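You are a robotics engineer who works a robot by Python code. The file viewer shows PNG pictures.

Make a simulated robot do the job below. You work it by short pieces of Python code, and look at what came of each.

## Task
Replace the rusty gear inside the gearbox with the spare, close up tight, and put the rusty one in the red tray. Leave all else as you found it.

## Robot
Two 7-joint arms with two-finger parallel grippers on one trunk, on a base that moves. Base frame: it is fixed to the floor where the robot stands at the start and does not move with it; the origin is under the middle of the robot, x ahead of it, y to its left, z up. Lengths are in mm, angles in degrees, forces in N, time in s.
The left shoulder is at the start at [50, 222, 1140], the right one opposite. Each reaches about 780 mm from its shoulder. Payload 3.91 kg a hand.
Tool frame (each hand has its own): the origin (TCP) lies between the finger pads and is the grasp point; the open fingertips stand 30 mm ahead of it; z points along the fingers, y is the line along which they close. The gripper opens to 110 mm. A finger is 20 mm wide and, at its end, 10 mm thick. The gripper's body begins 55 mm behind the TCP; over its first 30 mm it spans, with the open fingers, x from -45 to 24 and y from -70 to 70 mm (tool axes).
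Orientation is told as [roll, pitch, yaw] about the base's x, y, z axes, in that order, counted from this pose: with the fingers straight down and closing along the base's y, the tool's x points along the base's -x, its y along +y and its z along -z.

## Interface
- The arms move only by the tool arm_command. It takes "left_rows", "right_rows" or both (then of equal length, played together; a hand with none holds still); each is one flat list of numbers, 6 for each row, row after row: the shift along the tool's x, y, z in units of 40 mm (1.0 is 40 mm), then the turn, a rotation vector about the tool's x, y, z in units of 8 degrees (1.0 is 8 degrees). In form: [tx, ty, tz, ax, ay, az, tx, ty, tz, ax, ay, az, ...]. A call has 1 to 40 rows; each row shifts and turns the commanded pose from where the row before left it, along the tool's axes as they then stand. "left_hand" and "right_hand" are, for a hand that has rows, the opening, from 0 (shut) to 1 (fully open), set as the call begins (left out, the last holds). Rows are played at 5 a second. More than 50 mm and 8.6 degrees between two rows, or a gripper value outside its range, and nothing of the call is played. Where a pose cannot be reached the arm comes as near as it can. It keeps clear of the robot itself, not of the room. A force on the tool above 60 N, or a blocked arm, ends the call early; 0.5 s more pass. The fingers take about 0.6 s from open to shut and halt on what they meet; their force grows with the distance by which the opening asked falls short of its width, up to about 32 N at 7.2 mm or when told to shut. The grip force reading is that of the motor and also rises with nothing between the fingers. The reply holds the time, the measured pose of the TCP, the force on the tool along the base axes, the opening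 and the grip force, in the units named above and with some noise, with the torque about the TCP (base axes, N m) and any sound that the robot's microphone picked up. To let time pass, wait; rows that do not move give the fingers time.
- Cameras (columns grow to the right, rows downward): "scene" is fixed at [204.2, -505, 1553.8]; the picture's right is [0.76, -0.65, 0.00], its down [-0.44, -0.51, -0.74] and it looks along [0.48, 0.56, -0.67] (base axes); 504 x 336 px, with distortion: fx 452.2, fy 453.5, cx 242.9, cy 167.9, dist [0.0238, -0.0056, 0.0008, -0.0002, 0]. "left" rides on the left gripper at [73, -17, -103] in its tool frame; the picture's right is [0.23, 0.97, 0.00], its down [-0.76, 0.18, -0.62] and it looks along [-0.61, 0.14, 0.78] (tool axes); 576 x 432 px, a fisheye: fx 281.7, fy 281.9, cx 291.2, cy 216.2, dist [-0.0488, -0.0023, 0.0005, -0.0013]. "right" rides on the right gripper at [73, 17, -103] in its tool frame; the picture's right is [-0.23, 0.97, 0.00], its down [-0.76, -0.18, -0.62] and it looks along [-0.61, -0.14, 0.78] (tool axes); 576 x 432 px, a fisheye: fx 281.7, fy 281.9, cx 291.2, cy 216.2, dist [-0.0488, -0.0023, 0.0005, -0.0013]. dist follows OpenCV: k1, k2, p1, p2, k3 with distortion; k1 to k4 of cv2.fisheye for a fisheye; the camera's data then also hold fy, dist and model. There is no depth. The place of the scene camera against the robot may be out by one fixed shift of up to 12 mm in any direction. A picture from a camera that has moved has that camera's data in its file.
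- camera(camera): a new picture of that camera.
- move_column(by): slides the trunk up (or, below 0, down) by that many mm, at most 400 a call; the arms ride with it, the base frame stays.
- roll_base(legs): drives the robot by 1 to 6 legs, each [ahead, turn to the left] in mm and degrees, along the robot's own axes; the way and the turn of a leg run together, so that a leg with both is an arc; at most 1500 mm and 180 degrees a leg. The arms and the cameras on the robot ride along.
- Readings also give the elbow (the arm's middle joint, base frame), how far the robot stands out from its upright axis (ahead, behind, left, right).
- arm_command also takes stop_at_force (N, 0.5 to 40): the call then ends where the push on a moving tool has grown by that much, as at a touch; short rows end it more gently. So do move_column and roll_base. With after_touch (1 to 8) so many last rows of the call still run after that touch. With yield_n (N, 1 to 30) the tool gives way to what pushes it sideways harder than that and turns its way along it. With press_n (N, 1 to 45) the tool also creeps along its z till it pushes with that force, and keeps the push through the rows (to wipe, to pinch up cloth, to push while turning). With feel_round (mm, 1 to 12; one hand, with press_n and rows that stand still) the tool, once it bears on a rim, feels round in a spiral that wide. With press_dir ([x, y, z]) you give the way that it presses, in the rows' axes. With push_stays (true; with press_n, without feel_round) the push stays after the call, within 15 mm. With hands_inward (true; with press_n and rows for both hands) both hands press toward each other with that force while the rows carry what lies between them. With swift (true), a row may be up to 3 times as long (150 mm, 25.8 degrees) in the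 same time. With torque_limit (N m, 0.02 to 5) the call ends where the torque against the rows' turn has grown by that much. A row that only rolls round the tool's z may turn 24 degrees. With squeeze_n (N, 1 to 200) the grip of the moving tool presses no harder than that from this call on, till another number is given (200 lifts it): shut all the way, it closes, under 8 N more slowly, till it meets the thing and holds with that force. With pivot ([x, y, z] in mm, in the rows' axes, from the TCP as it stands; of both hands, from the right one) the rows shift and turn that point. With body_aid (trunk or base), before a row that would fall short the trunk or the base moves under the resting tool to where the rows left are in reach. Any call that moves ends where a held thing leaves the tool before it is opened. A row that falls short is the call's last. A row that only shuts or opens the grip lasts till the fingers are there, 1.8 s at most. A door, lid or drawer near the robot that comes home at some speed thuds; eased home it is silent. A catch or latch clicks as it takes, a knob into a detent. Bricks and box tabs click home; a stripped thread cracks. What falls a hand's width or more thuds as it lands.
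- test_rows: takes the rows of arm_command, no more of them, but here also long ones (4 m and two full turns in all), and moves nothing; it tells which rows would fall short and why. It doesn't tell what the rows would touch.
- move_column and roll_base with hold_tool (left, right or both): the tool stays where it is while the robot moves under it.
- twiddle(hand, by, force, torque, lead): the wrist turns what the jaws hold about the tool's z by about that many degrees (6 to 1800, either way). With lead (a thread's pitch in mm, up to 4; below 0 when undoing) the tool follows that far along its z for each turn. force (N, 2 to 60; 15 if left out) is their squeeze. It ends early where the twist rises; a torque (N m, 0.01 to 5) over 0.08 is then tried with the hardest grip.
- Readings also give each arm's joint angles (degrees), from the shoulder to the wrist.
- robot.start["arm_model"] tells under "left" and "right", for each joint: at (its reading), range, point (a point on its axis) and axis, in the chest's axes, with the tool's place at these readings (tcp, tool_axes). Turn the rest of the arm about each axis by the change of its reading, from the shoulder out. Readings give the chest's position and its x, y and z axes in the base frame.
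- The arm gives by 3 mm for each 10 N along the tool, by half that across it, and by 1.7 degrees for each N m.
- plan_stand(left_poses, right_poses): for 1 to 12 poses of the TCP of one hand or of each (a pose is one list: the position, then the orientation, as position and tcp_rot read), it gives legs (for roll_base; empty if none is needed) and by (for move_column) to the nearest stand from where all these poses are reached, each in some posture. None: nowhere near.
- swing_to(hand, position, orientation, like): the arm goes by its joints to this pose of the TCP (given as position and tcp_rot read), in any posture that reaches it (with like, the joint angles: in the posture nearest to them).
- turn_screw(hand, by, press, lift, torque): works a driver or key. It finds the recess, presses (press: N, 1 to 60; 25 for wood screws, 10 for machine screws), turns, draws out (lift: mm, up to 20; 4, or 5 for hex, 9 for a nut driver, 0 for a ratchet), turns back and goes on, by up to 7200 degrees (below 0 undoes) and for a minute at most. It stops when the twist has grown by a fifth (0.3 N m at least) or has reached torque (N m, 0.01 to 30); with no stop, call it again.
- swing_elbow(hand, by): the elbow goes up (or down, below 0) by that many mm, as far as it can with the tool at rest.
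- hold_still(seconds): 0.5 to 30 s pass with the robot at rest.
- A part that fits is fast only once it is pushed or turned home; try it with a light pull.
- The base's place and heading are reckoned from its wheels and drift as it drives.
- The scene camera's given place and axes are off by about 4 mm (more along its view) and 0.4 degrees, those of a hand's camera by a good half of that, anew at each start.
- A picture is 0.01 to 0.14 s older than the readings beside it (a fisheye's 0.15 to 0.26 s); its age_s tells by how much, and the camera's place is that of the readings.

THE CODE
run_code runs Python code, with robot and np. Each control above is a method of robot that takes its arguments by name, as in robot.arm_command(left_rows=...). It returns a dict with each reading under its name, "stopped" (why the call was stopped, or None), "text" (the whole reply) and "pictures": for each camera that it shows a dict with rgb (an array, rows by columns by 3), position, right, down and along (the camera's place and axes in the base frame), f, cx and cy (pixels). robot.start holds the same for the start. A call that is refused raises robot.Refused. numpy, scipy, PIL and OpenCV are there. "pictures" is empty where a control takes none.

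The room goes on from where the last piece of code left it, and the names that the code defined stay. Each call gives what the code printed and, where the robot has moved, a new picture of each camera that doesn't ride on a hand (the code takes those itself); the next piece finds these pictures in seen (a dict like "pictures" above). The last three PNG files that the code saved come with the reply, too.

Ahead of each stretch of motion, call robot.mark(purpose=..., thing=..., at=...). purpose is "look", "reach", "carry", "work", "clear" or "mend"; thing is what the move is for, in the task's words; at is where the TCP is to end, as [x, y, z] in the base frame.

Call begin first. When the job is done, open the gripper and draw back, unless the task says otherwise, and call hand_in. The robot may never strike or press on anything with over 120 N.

Request:
begin()

```text
The code runs in /workdir/runs/start0.
t: 0.0
left_position: [513.1, 221.1, 1160.4]
left_tcp_rot: [0.0, 0.1, 0.0]
left_wrist_force: [-0.2, 0.1, -0.7]
left_moment: [0.0, 0.01, 0.03]
left_opening: 110.0
left_grasp_force: 0.1
left_joint angles: [140.8, -21.2, 144.1, 67.7, -143.3, -87.3, -21.7]
left_elbow: [240.9, 125.3, 1349.2]
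right_position: [323.3, -106.4, 1074.9]
right_tcp_rot: [0.1, 0.0, 0.1]
right_wrist_force: [0.7, 0.1, -0.5]
right_moment: [0.02, 0.01, 0.03]
right_opening: 110.0
right_grasp_force: 0.0
right_joint angles: [87.3, 32.1, -60.2, 121.1, -76.5, 115.2, -88.5]
right_elbow: [311.5, -368.0, 1136.4]
trunk travel left (down, up): [-382.0, 101.0]
robot x, y, heading: [0.3, 0.1, -0.0]
stands out: [558.0, 293.0, 293.0, 435.0]
chest position: [0.4, 0.1, 1139.9]
chest axes: [[1.0, 0.0, 0.0], [0.0, 1.0, 0.0], [0.0, 0.0, 1.0]]
at 0 s; pictures: scene
```

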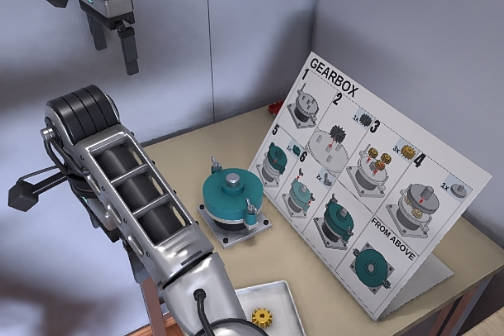

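```python
from PIL import Image
import cv2, json
def save(p,name,scale=1):
    im=Image.fromarray(p['rgb'])
    if scale!=1: im=im.resize((int(im.width*scale),int(im.height*scale)),Image.LANCZOS)
    im.save(name)
print(robot.start.keys())
print(robot.start['arm_model'])
P={}
for c in ['scene','left','right']:
    r=robot.camera(camera=c)
    P[c]=r['pictures'][c]
    print({k:v for k,v in P[c].items() if k!='rgb'})
save(P['scene'],'scene.png',3);save(P['left'],'left.png',2);save(P['right'],'right.png',2)
```

```text
dict_keys(['stopped', 'text', 't', 'left_position', 'left_tcp_rot', 'left_wrist_force', 'left_moment', 'left_opening', 'left_grasp_force', 'left_joint angles', 'left_elbow', 'right_position', 'right_tcp_rot', 'right_wrist_force', 'right_moment', 'right_opening', 'right_grasp_force', 'right_joint angles', 'right_elbow', 'trunk travel left (down, up)', 'robot x, y, heading', 'stands out', 'chest position', 'chest axes', 'pictures', 'arm_model'])
{'left': {'at': [140.79, -21.17, 144.12, 67.7, -143.27, -87.25, -21.65], 'range': [[-66.0, 170.0], [-23.0, 147.0], [-147.0, 147.0], [2.0, 144.0], [-164.0, 164.0], [-115.0, 115.0], [-172.0, 172.0]], 'point': [[50.0, 157.8, 0.0], [50.0, 222.2, 0.0], [102.6, 190.0, 64.5], [240.7, 125.7, 208.1], [331.3, 148.8, 219.7], [513.1, 221.0, 210.3], [513.1, 221.0, 155.3]], 'axis': [[0.0, -1.0, 0.0], [-0.7749, 0.0, 0.6321], [-0.5894, 0.3612, -0.7226], [-0.2692, 0.7555, 0.5972], [-0.9284, -0.3686, 0.0479], [0.369, -0.9294, 0.0001], [-0.0001, 0.0001, 1.0]], 'slides': [False, False, False, False, False, False, False], 'tcp': [513.2, 221.0, 20.3], 'tool_axes': [[-1.0, 0.0, -0.0001], [0.0, 1.0, -0.0001], [0.0001, -0.0001, -1.0]]}, 'right': {'at': [87.33, 32.13, -60.19, 121.15, -76.46, 115.16, -88.51], 'range': [[-66.0, 170.0], [-23.0, 147.0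], [-147.0, 147.0], [2.0, 144.0], [-164.0, 164.0], [-115.0, 115.0], [-172.0, 172.0]], 'point': [[50.0, -157.8, 0.0], [50.0, -222.2, 0.0], [125.5, -269.7, -3.5], [311.4, -365.8, -2.3], [328.8, -284.0, 41.3], [324.3, -107.0, 124.9], [324.3, -106.9, 69.9]], 'axis': [[0.0, -1.0, 0.0], [-0.0466, 0.0, -0.9989], [0.8459, -0.5319, -0.0395], [-0.2236, -0.4209, 0.8791], [-0.0231, 0.904, 0.4269], [-0.9997, -0.0254, -0.0002], [0.0001, 0.0019, -1.0]], 'slides': [False, False, False, False, False, False, False], 'tcp': [324.3, -106.6, -65.1], 'tool_axes': [[-1.0, 0.0006, -0.0001], [0.0006, 1.0, 0.0019], [0.0001, 0.0019, -1.0]]}}
{'position': array([ 204.2, -505. , 1553.8]), 'right': array([ 0.7603, -0.6495,  0.    ]), 'down': array([-0.4364, -0.5109, -0.7406]), 'along': array([ 0.4811,  0.5631, -0.6719]), 'f': 452.2, 'cx': 242.9, 'cy': 167.9, 'fy': 453.5, 'dist': array([ 0.0238, -0.0056,  0.0008, -0.0002,  0.    ]), 'model': 'radial', 'age_s': 0.085}
{'position': array([ 441.2,  203.9, 1262.1]), 'right': array([-0.2252,  0.9743, -0.0012]), 'down': array([0.762 , 0.1768, 0.6231]), 'along': array([ 0.6073,  0.1395, -0.7822]), 'f': 281.7, 'cx': 291.2, 'cy': 216.2, 'fy': 281.9, 'dist': array([-0.0488, -0.0023,  0.0005, -0.0013]), 'model': 'fisheye', 'age_s': 0.225}
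{'position': array([ 251.2,  -91.1, 1178. ]), 'right': array([0.2286, 0.9735, 0.0019]), 'down': array([ 0.7615, -0.18  ,  0.6226]), 'along': array([ 0.6064, -0.1409, -0.7826]), 'f': 281.7, 'cx': 291.2, 'cy': 216.2, 'fy': 281.9, 'dist': array([-0.0488, -0.0023,  0.0005, -0.0013]), 'model': 'fisheye', 'age_s': 0.19}
at 0 s; pictures: scene.png, left.png, right.png
```

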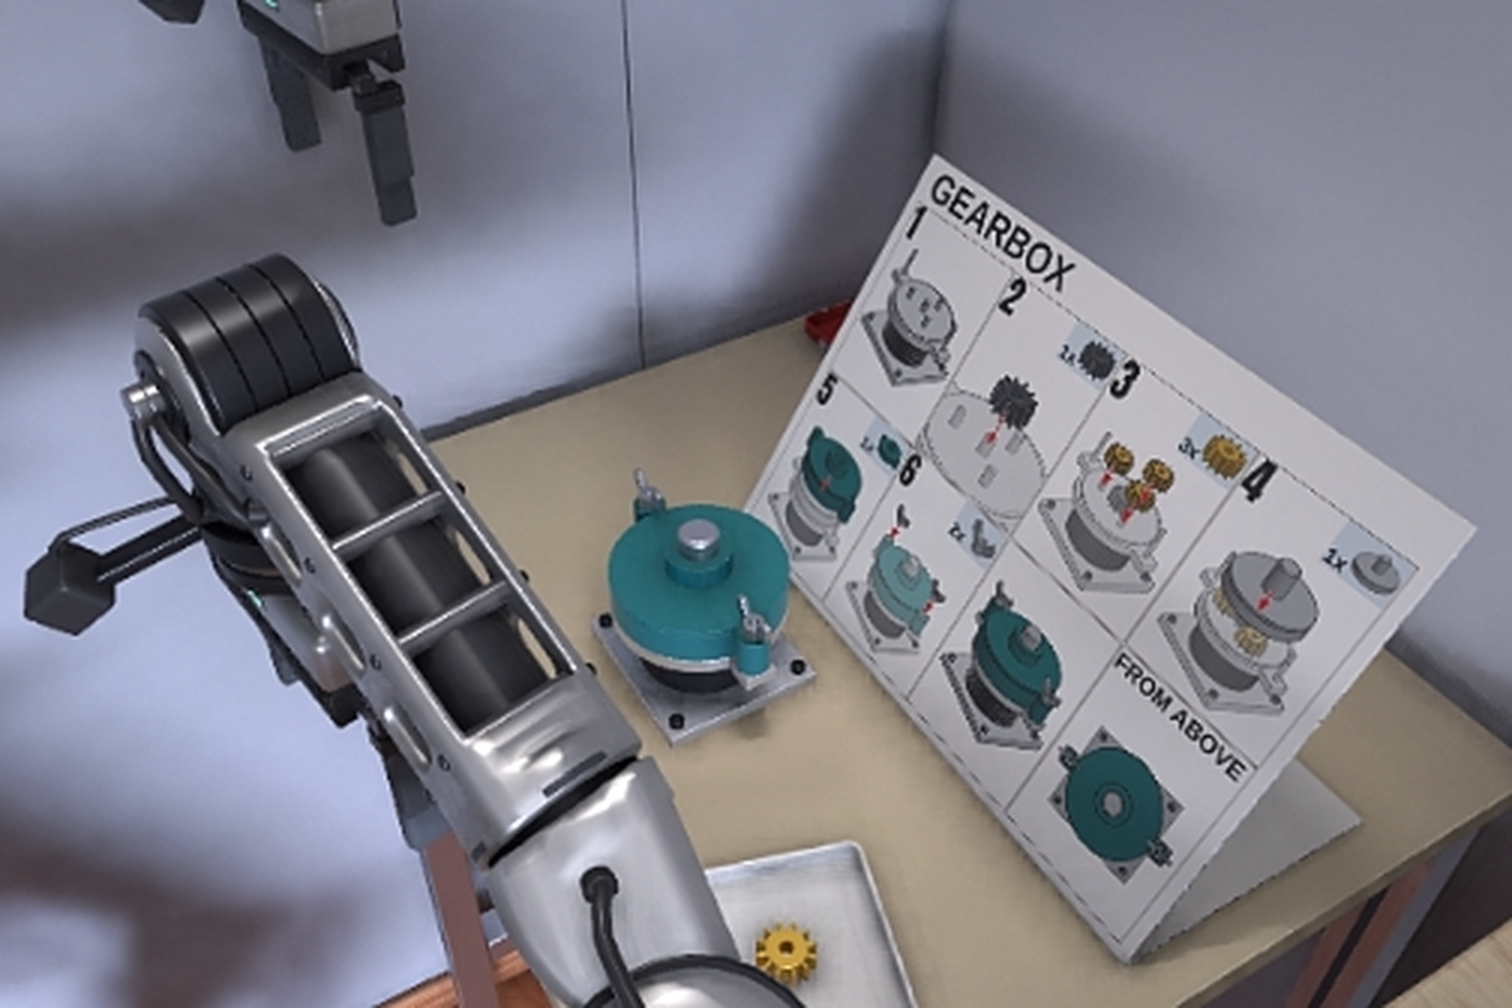

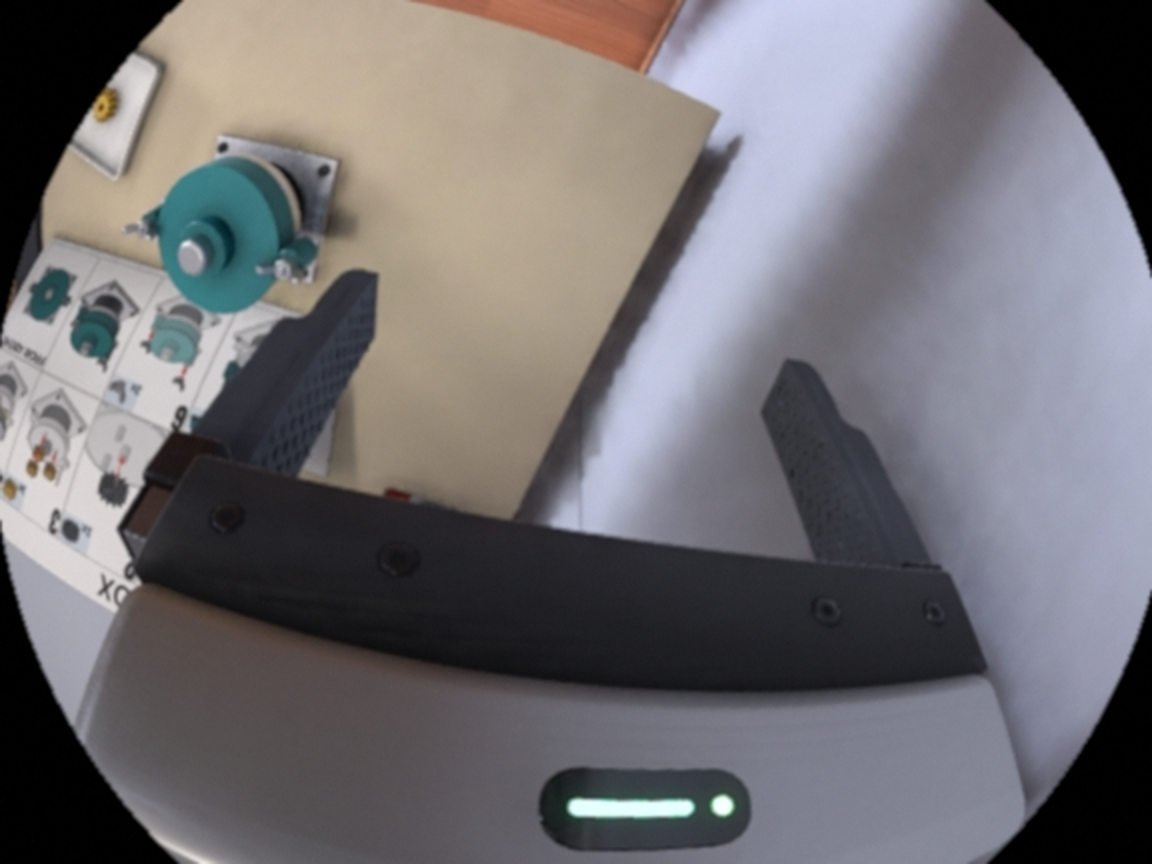

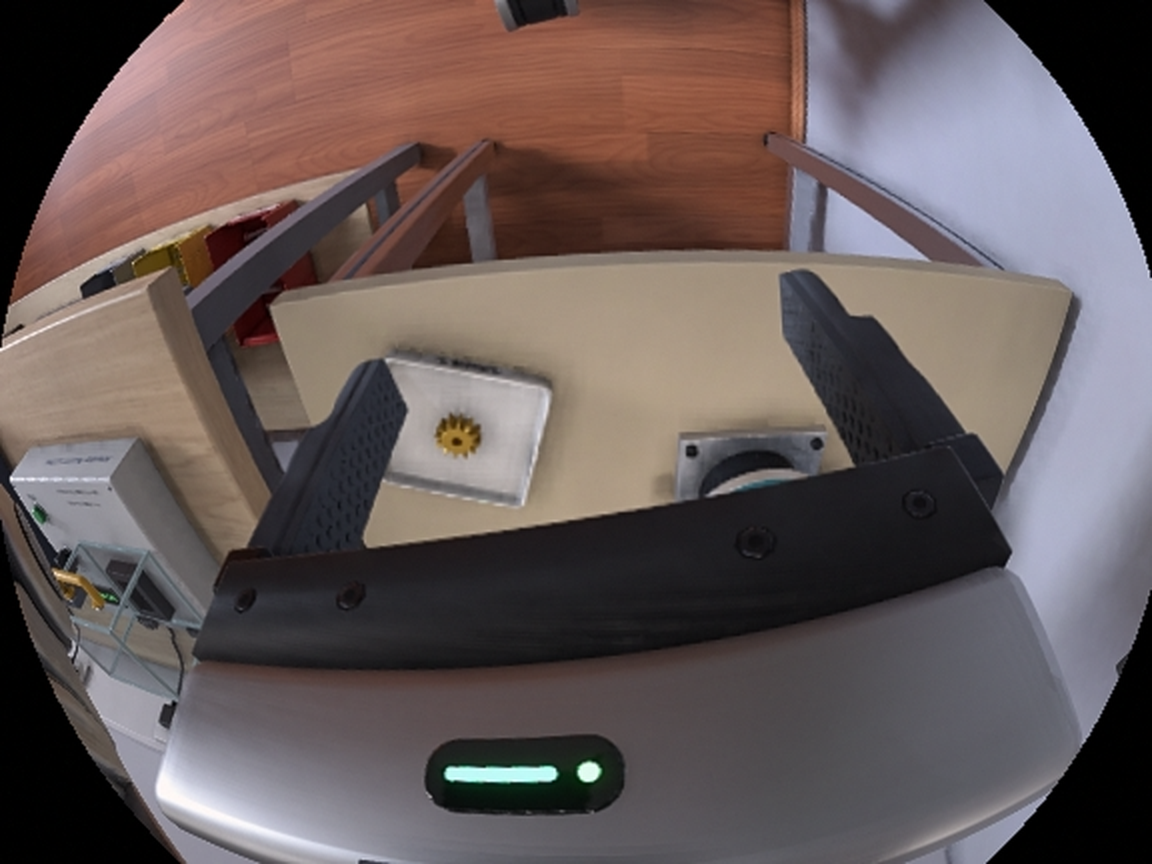

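```python
def crop(p,box,name,scale=6):
    im=Image.fromarray(p['rgb']).crop(box)
    im=im.resize((int(im.width*scale),int(im.height*scale)),Image.BICUBIC); im.save(name)
def ray(p,u,v):
    K=np.array([[p['f'],0,p['cx']],[0,p['fy'],p['cy']],[0,0,1.]])
    pt=np.array([[[u,v]]],float)
    if p['model']=='fisheye':
        xd=(u-p['cx'])/p['f']; yd=(v-p['cy'])/p['fy']; rd=np.hypot(xd,yd)
        k=p['dist']; th=rd
        for _ in range(20):
            f=th*(1+k[0]*th**2+k[1]*th**4+k[2]*th**6+k[3]*th**8)-rd
            df=1+3*k[0]*th**2+5*k[1]*th**4+7*k[2]*th**6+9*k[3]*th**8
            th-=f/df
        s=np.sin(th)/max(rd,1e-9); c=np.array([xd*s,yd*s,np.cos(th)])
    else:
        n=cv2.undistortPoints(pt,K,np.array(p['dist']))[0,0]; c=np.array([n[0],n[1],1.])
    d=c[0]*np.array(p['right'])+c[1]*np.array(p['down'])+c[2]*np.array(p['along'])
    return np.array(p['position'],float),d/np.linalg.norm(d)
def proj(p,X):
    X=np.atleast_2d(np.array(X,float))-np.array(p['position'])
    c=np.stack([X@np.array(p['right']),X@np.array(p['down']),X@np.array(p['along'])],1)
    k=p['dist']
    if p['model']=='fisheye':
        r=np.hypot(c[:,0],c[:,1]); th=np.arctan2(r,c[:,2])
        td=th*(1+k[0]*th**2+k[1]*th**4+k[2]*th**6+k[3]*th**8)
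        x=c[:,0]/np.maximum(r,1e-9)*td; y=c[:,1]/np.maximum(r,1e-9)*td
    else:
        a=c[:,0]/c[:,2]; b=c[:,1]/c[:,2]; r2=a*a+b*b
        f=1+k[0]*r2+k[1]*r2**2+k[4]*r2**3
        x=a*f+2*k[2]*a*b+k[3]*(r2+2*a*a); y=b*f+k[2]*(r2+2*b*b)+2*k[3]*a*b
    return np.stack([x*p['f']+p['cx'],y*p['fy']+p['cy']],1)
def tri(obs):
    A=np.zeros((3,3)); b=np.zeros(3); R=[]
    for p,u,v in obs:
        o,d=ray(p,u,v); M=np.eye(3)-np.outer(d,d); A+=M; b+=M@o; R.append((o,d))
    X=np.linalg.solve(A,b)
    return X,[round(float(np.linalg.norm(np.cross(X-o,d))),1) for o,d in R]
def onz(p,u,v,z):
    o,d=ray(p,u,v); return o+d*(z-o[2])/d[2]
def avgcam(c,n=4):
    ps=[robot.camera(camera=c)['pictures'][c] for _ in range(n)]
    p=dict(ps[-1]); p['rgb']=np.clip(np.mean([q['rgb'].astype(float) for q in ps],0)+.5,0,255).astype(np.uint8)
    for k in ['position','right','down','along']:
        p[k]=np.mean([q[k] for q in ps],0)
    return p
S0=avgcam('scene',6); L0=avgcam('left',6); R0=avgcam('right',6)
crop(S0,(240,40,500,330),'a.png',5)
crop(S0,(185,140,285,260),'b.png',10)
crop(L0,(0,20,200,320),'c.png',5)
```

```text
at 0 s; pictures: a.png, b.png, c.png
```

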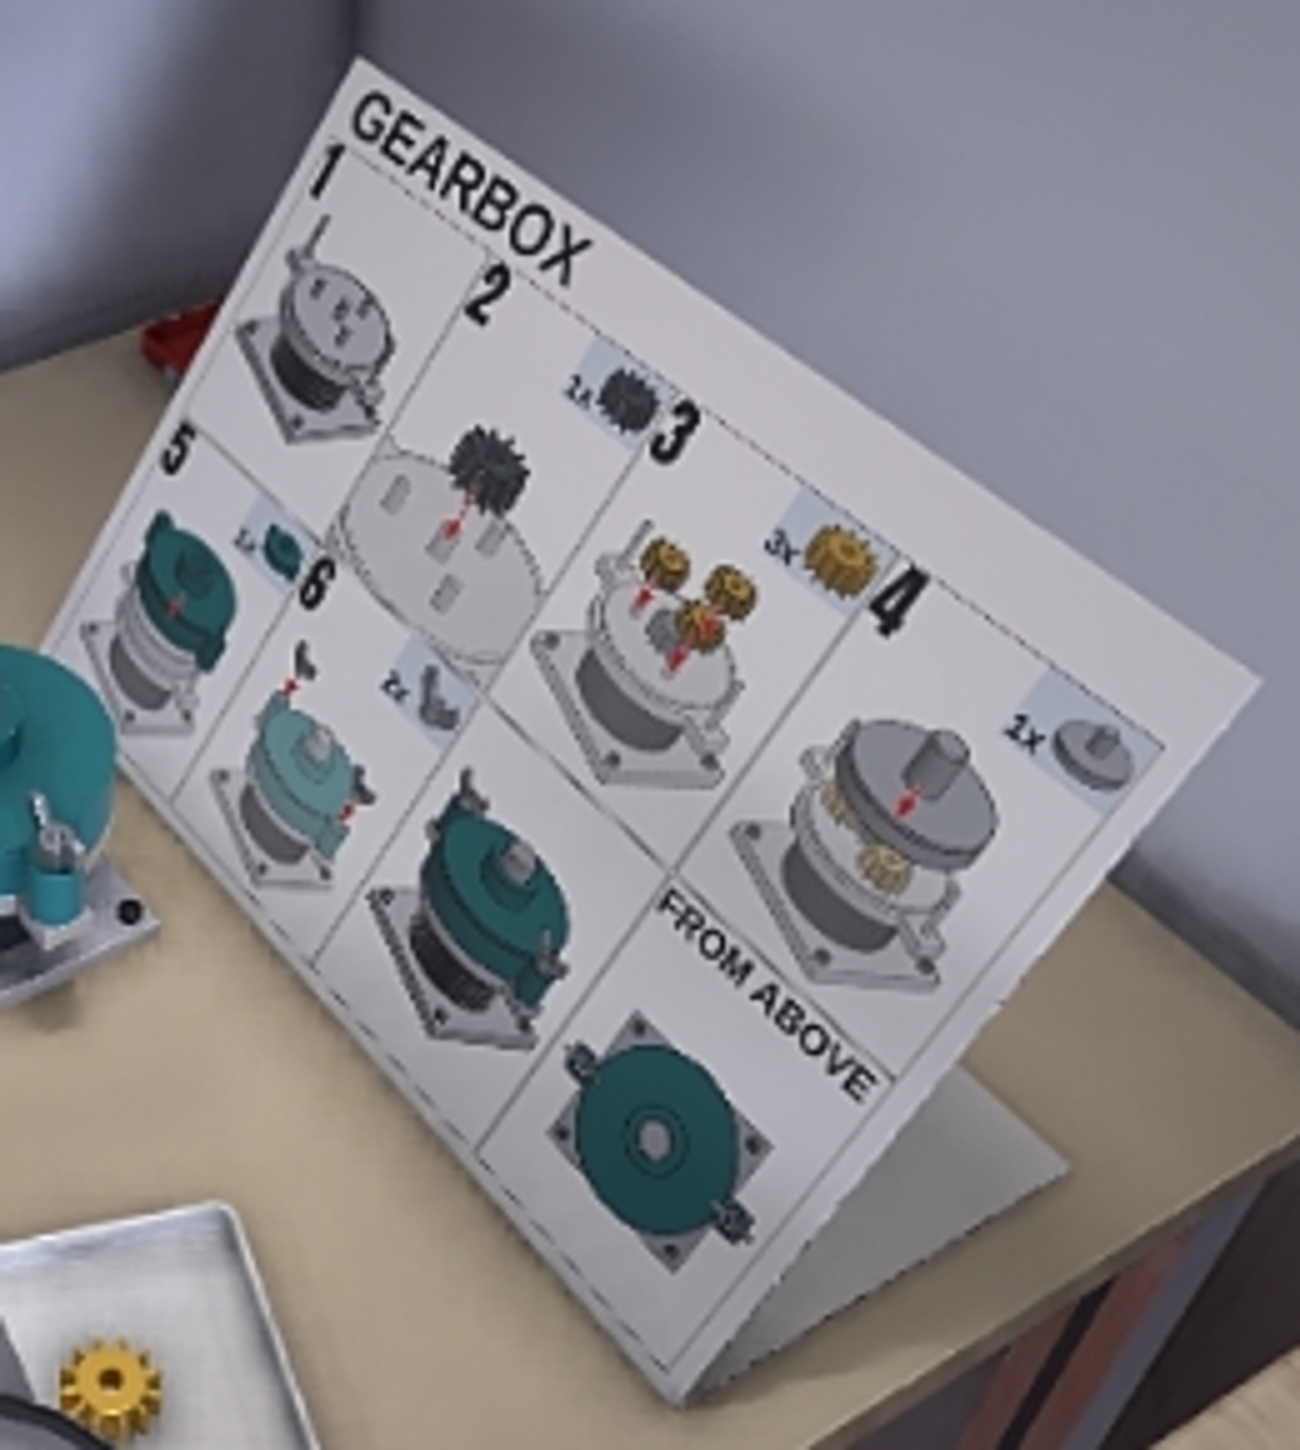

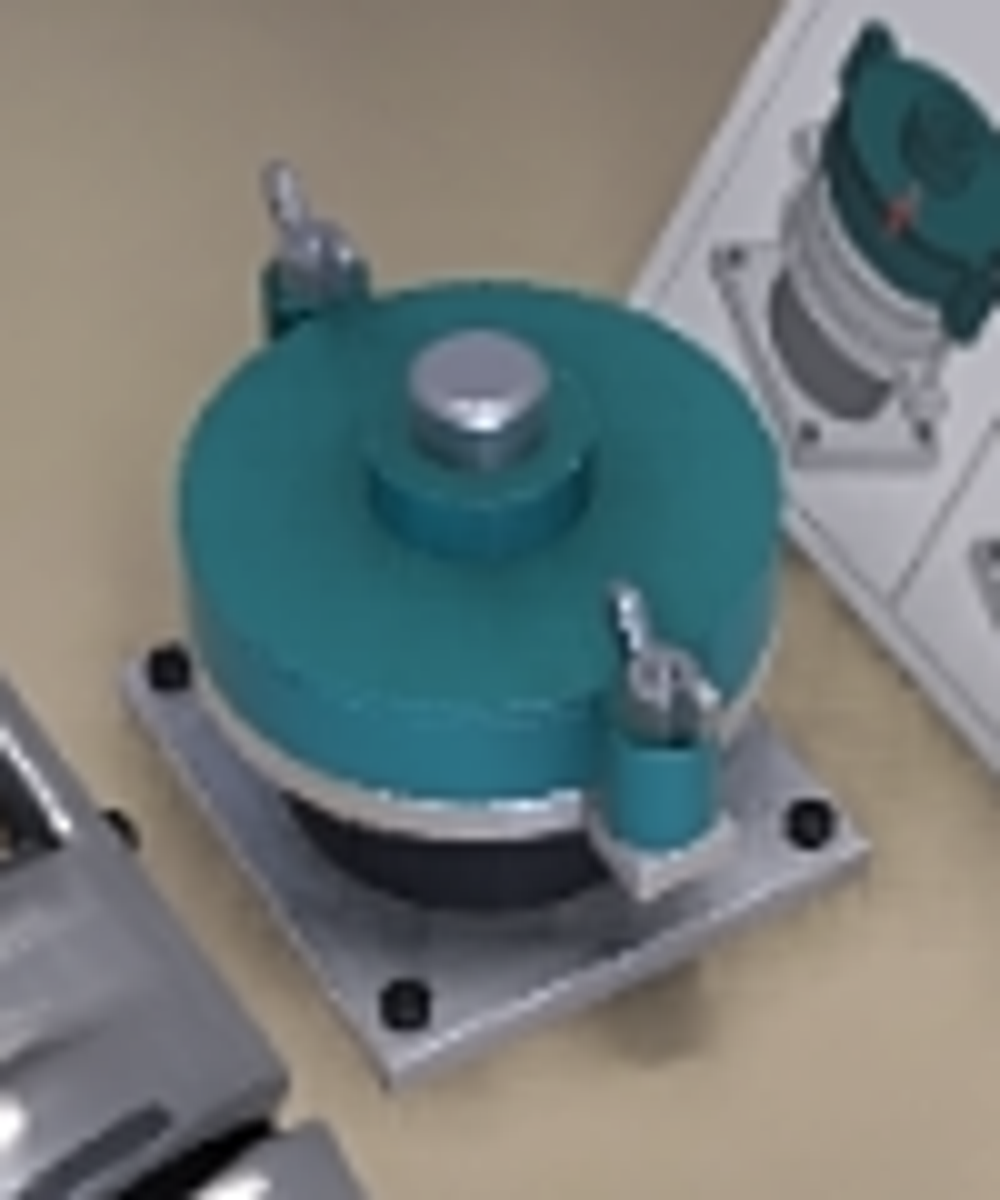

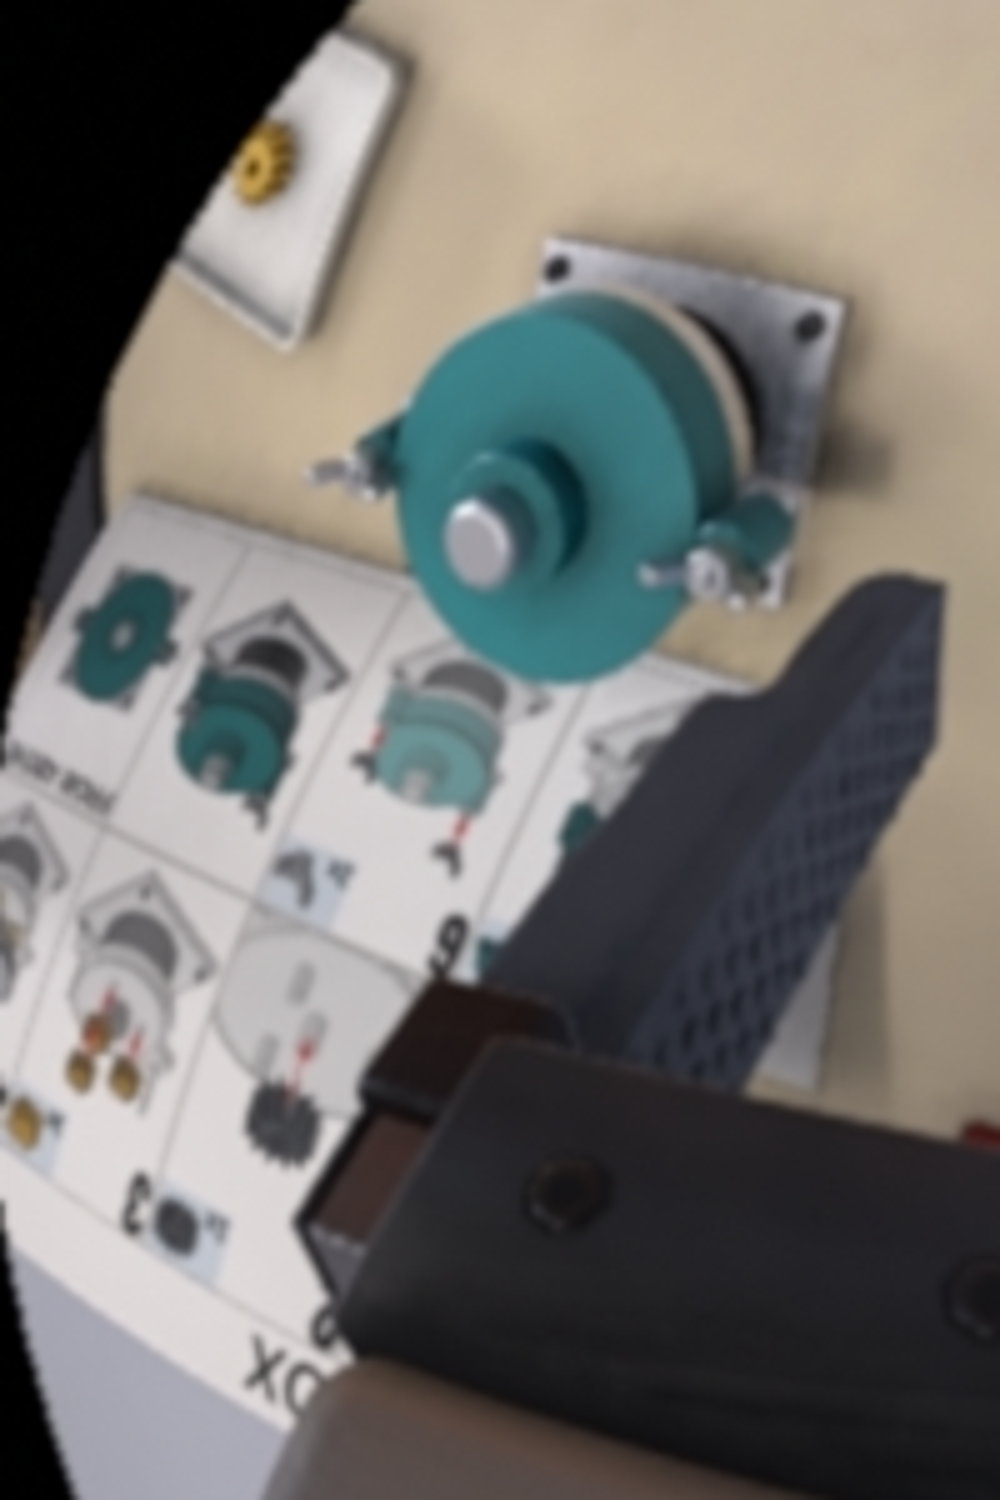

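```python
h=-0.5
def T(name,obs):
    X,e=tri([(p,u+h,v+h) for p,u,v in obs]); print(name,X.round(1),e); return X
T('shaft',[(S0,233,178),(L0,95.6,129)])
T('bolt a',[(S0,201.8,206.8),(L0,162,85.4),(R0,408.5,221.5)])
T('bolt a LR',[(L0,162,85.4),(R0,408.5,221.5)])
T('bolt b',[(S0,225.5,240.5),(L0,111.4,73.6),(R0,346,225.5)])
T('bolt b LR',[(L0,111.4,73.6),(R0,346,225.5)])
T('spare',[(S0,240+110/5,40+1380/5),(L0,252/5,20+168/5),(R0,228.5,220)])
T('spare LR',[(L0,252/5,20+168/5),(R0,228.5,220)])
T('nutR',[(S0,185+66,140+67),(L0,355/5,20+470/5)])
T('nutL',[(S0,185+31.5,140+24.5),(L0,707/5,20+572/5)])
T('table corner',[(L0,719/2,114/2),(R0,1072/2,293/2)])
T('tray corner',[(S0,240+225/5,40+1205/5),(L0,292/5,20+347/5),(R0,524/2,504/2)])
T('red',[(S0,240+145/5,40+330/5),(L0,386/2,490/2)])
T('sheet bl',[(S0,240+680/5,40+1408/5),(L0,135/5,20+497/5)])
crop(R0,(170,150,430,270),'a.png',5)
crop(L0,(150,210,280,280),'b.png',8)
```

```text
shaft [584.1 -27.3 973.6] [2.9, 2.9]
bolt a [547.3  29.2 869. ] [6.3, 0.8, 5.7]
bolt a LR [547.8  26.9 862.2] [0.6, 0.6]
bolt b [529.1 -70.2 870.3] [5.7, 1.3, 5.1]
bolt b LR [529.3 -73.2 864.2] [0.2, 0.2]
spare [ 475.  -232.2  876.6] [4.4, 0.4, 4.5]
spare LR [ 474.9 -236.6  871.2] [0.9, 0.9]
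nutR [571.2 -92.3 956.5] [3.6, 3.6]
nutL [595.3  38.8 955.4] [3.5, 3.5]
table corner [452.9 307.2 846.7] [0.2, 0.2]
tray corner [ 552.1 -207.1  871.9] [4.8, 0.6, 4.4]
red [799.4 113.4 951.1] [15.7, 15.7]
sheet bl [ 620.  -353.3  861.7] [2.1, 2.1]
at 0 s; pictures: a.png, b.png
```

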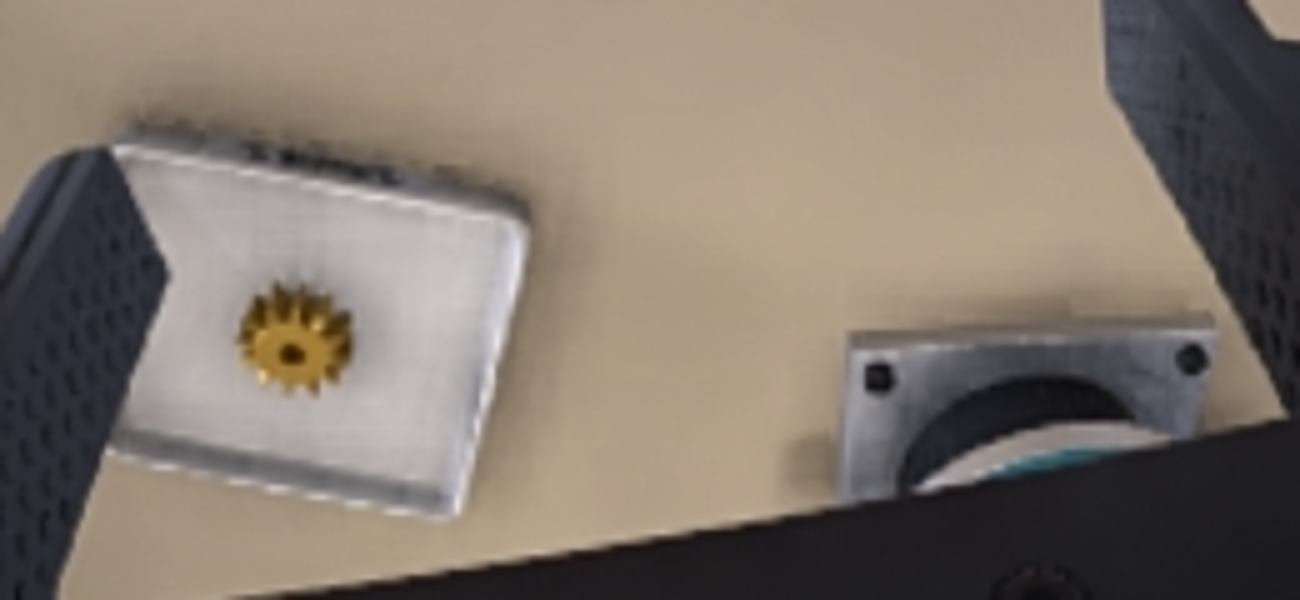

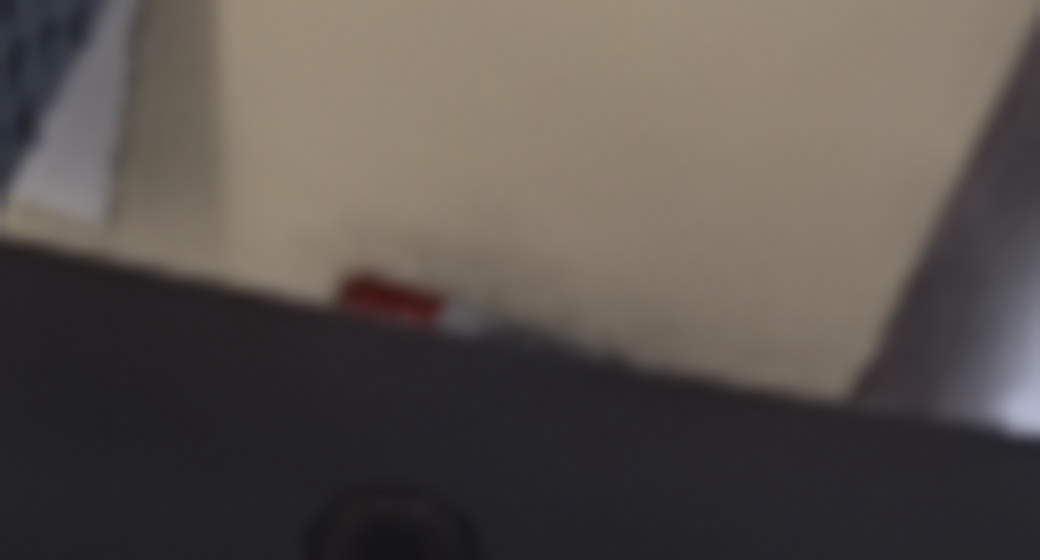

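```python
pts=[((547.8,26.9,862.2),(201.8,206.8)),((529.3,-73.2,864.2),(225.5,240.5)),((474.9,-236.6,871.2),(262,316))]
for X,uv in pts:
    o,d=ray(S0,uv[0]+h,uv[1]+h); X=np.array(X); v=X-o; print((v-d*(v@d)).round(1))
for n,p,u,v,z in [('redL',L0,150+345/8,210+280/8,850),('redL2',L0,150+345/8,210+280/8,870),('redS',S0,240+143/5,40+330/5,870),
  ('tabR1',R0,272/2,305/2,850),('tabR2',R0,1072/2,293/2,850),('tabR3',R0,650/2,262/2,850),('tabL',L0,719/2,114/2,850),('tabL2',L0,515/2,515/2,850),
  ('sheetfoot',L0,150+108/8,210+225/8,852),('sheet bl',L0,135/5,20+497/5,852),('sheet b2',L0,750/5,20+690/5,852),('sheetfoot2',S0,240+1070/5,40+1168/5,852),
  ('tabfarR',S0,1511/3,770/3,850),('tabfarS',S0,1390/3,650/3,850),
  ('tr1',R0,170+115/5,150+148/5,868),('tr2',R0,170+528/5,150+222/5,868),('tr3',R0,170+458/5,150+518/5,868)]:
    print(n,onz(p,u+h,v+h,z).round(0))
T('sheet top r',[(S0,240+1263/5,40+680/5),(S0,240+1263/5+.001,40+680/5)]) if False else None
for z in [1050,1100,1150]:
    print(z,onz(S0,240+360/5,40+57/5,z).round(),onz(S0,240+1263/5,40+680/5,z).round())
print(robot.plan_stand(left_poses=[[930,170,900,0,0,0]]))
print(robot.plan_stand(left_poses=[[585,-30,970,0,0,0]],right_poses=[[585,-30,970,0,0,0]]))
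```

```text
[-4.6 -7.3 -8.2]
[-4.9 -7.1 -7. ]
[-4.8 -7.1 -4.8]
redL [885.  88. 850.]
redL2 [864.  94. 870.]
redS [904. 211. 870.]
tabR1 [ 340. -340.  850.]
tabR2 [451. 303. 850.]
tabR3 [383. -79. 850.]
tabL [453. 306. 850.]
tabL2 [887. 231. 850.]
sheetfoot [881.  19. 852.]
sheet bl [ 622. -365.  852.]
sheet b2 [687.   2. 852.]
sheetfoot2 [ 814. -384.  852.]
tabfarR [ 922. -424.  850.]
tabfarS [ 957. -322.  850.]
tr1 [ 399. -261.  868.]
tr2 [ 450. -159.  868.]
tr3 [ 553. -211.  868.]
1050 [ 945.  117. 1050.] [ 859. -360. 1050.]
1100 [ 872.   55. 1100.] [ 794. -374. 1100.]
1150 [ 798.   -6. 1150.] [ 729. -388. 1150.]
{'stopped': None, 'text': 'legs: [[225.0, 0.0], [0.0, -30.0]]\nby: 0.0', 'legs': [[225.0, 0.0], [0.0, -30.0]], 'by': 0.0, 'pictures': {}}
{'stopped': None, 'text': 'legs: [[150.0, 0.0]]\nby: 0.0', 'legs': [[150.0, 0.0]], 'by': 0.0, 'pictures': {}}
at 0 s; pictures: scene
```

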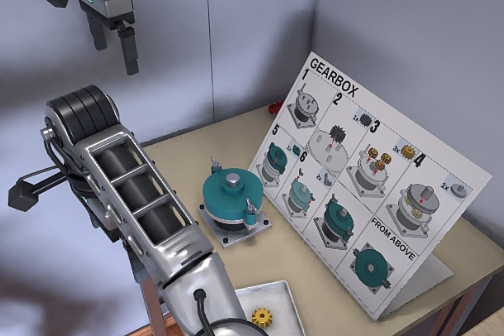

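```python
for n,p,u,v,z in [('wheel',R0,540/2,25/2,0),('wheel',R0,540/2,25/2,80),('wheel',R0,540/2,25/2,160),('skirt',R0,792/2,10/2,0),('skirt',R0,790/2,130/2,0),
  ('legL',R0,770/2,138/2,0),('legR',R0,490/2,143/2,0),('legN',R0,418/2,147/2,0),('skirtL',L0,643/2,68/2,0),('skirtL',L0,680/2,3/2,0)]:
    print(n,z,onz(p,u+h,v+h,z).round(0))
crop(R0,(180,0,460,160),'a.png',5)
crop(R0,(0,60,220,400),'b.png',4)
for L in ([[930,170,900,0,-45,0]],[[915,150,890,0,-30,0]],[[915,150,890,0,-60,0]]):
    print(robot.plan_stand(left_poses=L)['text'])
```

```text
wheel 0 [ 146. -152.    0.]
wheel 80 [ 153. -148.   80.]
wheel 160 [ 161. -144.  160.]
skirt 0 [182. 367.   0.]
skirt 0 [463. 313.   0.]
legL 0 [477. 264.   0.]
legR 0 [ 374. -316.    0.]
legN 0 [ 333. -466.    0.]
skirtL 0 [422. 329.   0.]
skirtL 0 [242. 366.   0.]
legs: [[225.0, 0.0], [0.0, -15.0]]
by: -100.0
legs: [[225.0, 0.0], [0.0, -30.0]]
by: 0.0
legs: [[225.0, 0.0], [0.0, -15.0]]
by: 0.0
at 0 s; pictures: scene, a.png, b.png
```

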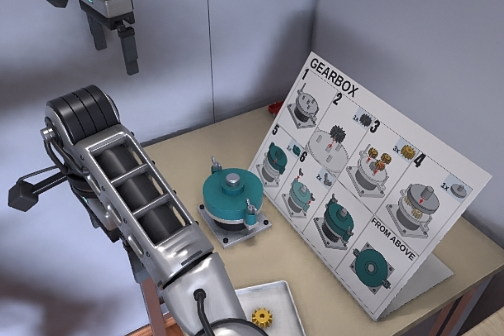

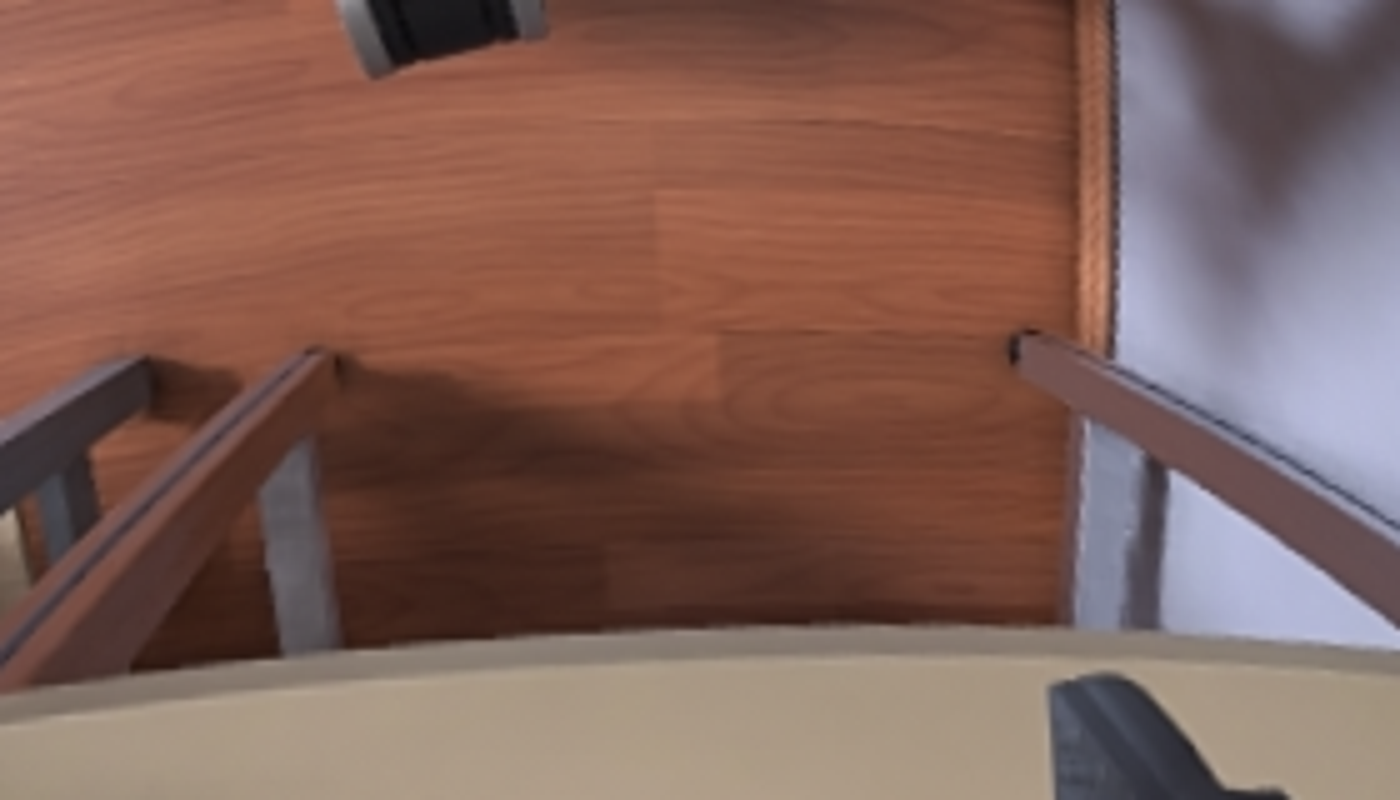

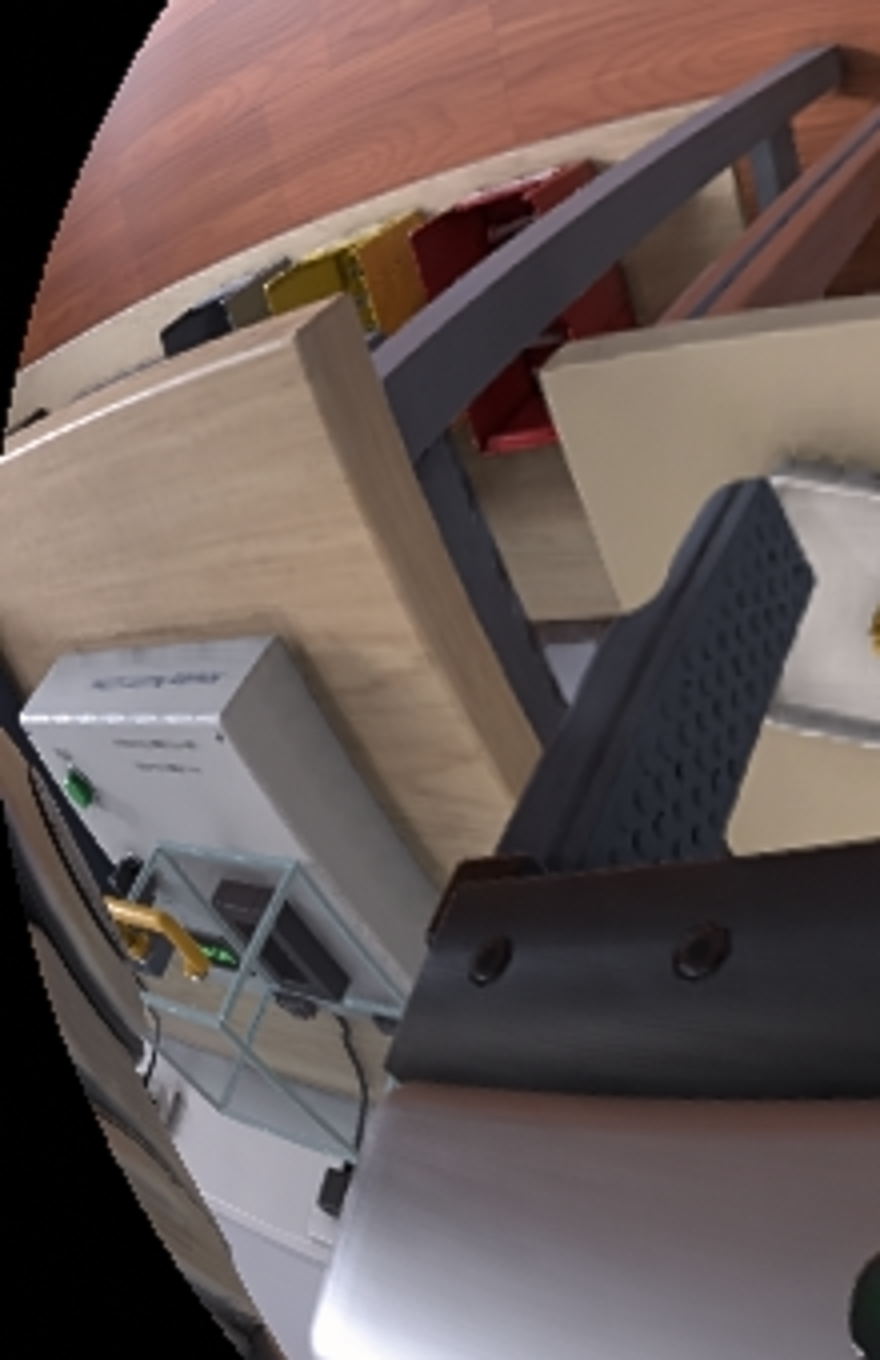

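```python
for z in (850,900,950):
    print(z,[onz(R0,u/2,v/2,z).round() for u,v in [(150,290),(135,440),(230,570)]])
robot.mark(purpose='reach',thing='gearbox',at=[499,-178,1075])
r=robot.roll_base(legs=[[200,-10]])
print(r['text'])
S1=avgcam('scene',4); L1=avgcam('left',4); R1=avgcam('right',4)
save(S1,'scene.png',3);save(L1,'left.png',2);save(R1,'right.png',2)
```

```text
850 [array([ 284., -453.,  850.]), array([ 410., -597.,  850.]), array([ 612., -606.,  850.])]
900 [array([ 279., -398.,  900.]), array([ 386., -520.,  900.]), array([ 557., -528.,  900.])]
950 [array([ 274., -343.,  950.]), array([ 362., -443.,  950.]), array([ 502., -449.,  950.])]
t: 2.1
left_position: [737.7, 116.4, 1159.9]
left_tcp_rot: [0.0, 0.0, -9.6]
left_wrist_force: [0.5, 0.6, -0.9]
left_moment: [-0.01, 0.0, 0.0]
left_opening: 110.0
left_grasp_force: 0.0
left_joint angles: [140.8, -21.2, 144.1, 67.8, -143.2, -87.2, -21.7]
left_elbow: [455.3, 67.7, 1349.0]
right_position: [498.1, -174.7, 1074.4]
right_tcp_rot: [0.0, 0.0, -9.6]
right_wrist_force: [0.3, 0.6, 0.7]
right_moment: [0.03, -0.02, 0.02]
right_opening: 110.0
right_grasp_force: 0.0
right_joint angles: [87.3, 32.2, -60.2, 121.2, -76.4, 115.2, -88.5]
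right_elbow: [443.5, -427.1, 1137.7]
trunk travel left (down, up): [-382.0, 101.0]
robot x, y, heading: [196.7, -16.3, -9.8]
stands out: [558.0, 293.0, 293.0, 435.0]
chest position: [195.5, -17.2, 1140.0]
chest axes: [[0.9861, -0.1664, 0.0001], [0.1664, 0.9861, 0.0], [-0.0001, 0.0, 1.0]]
at 2 s; pictures: scene, scene.png, left.png, right.png
```

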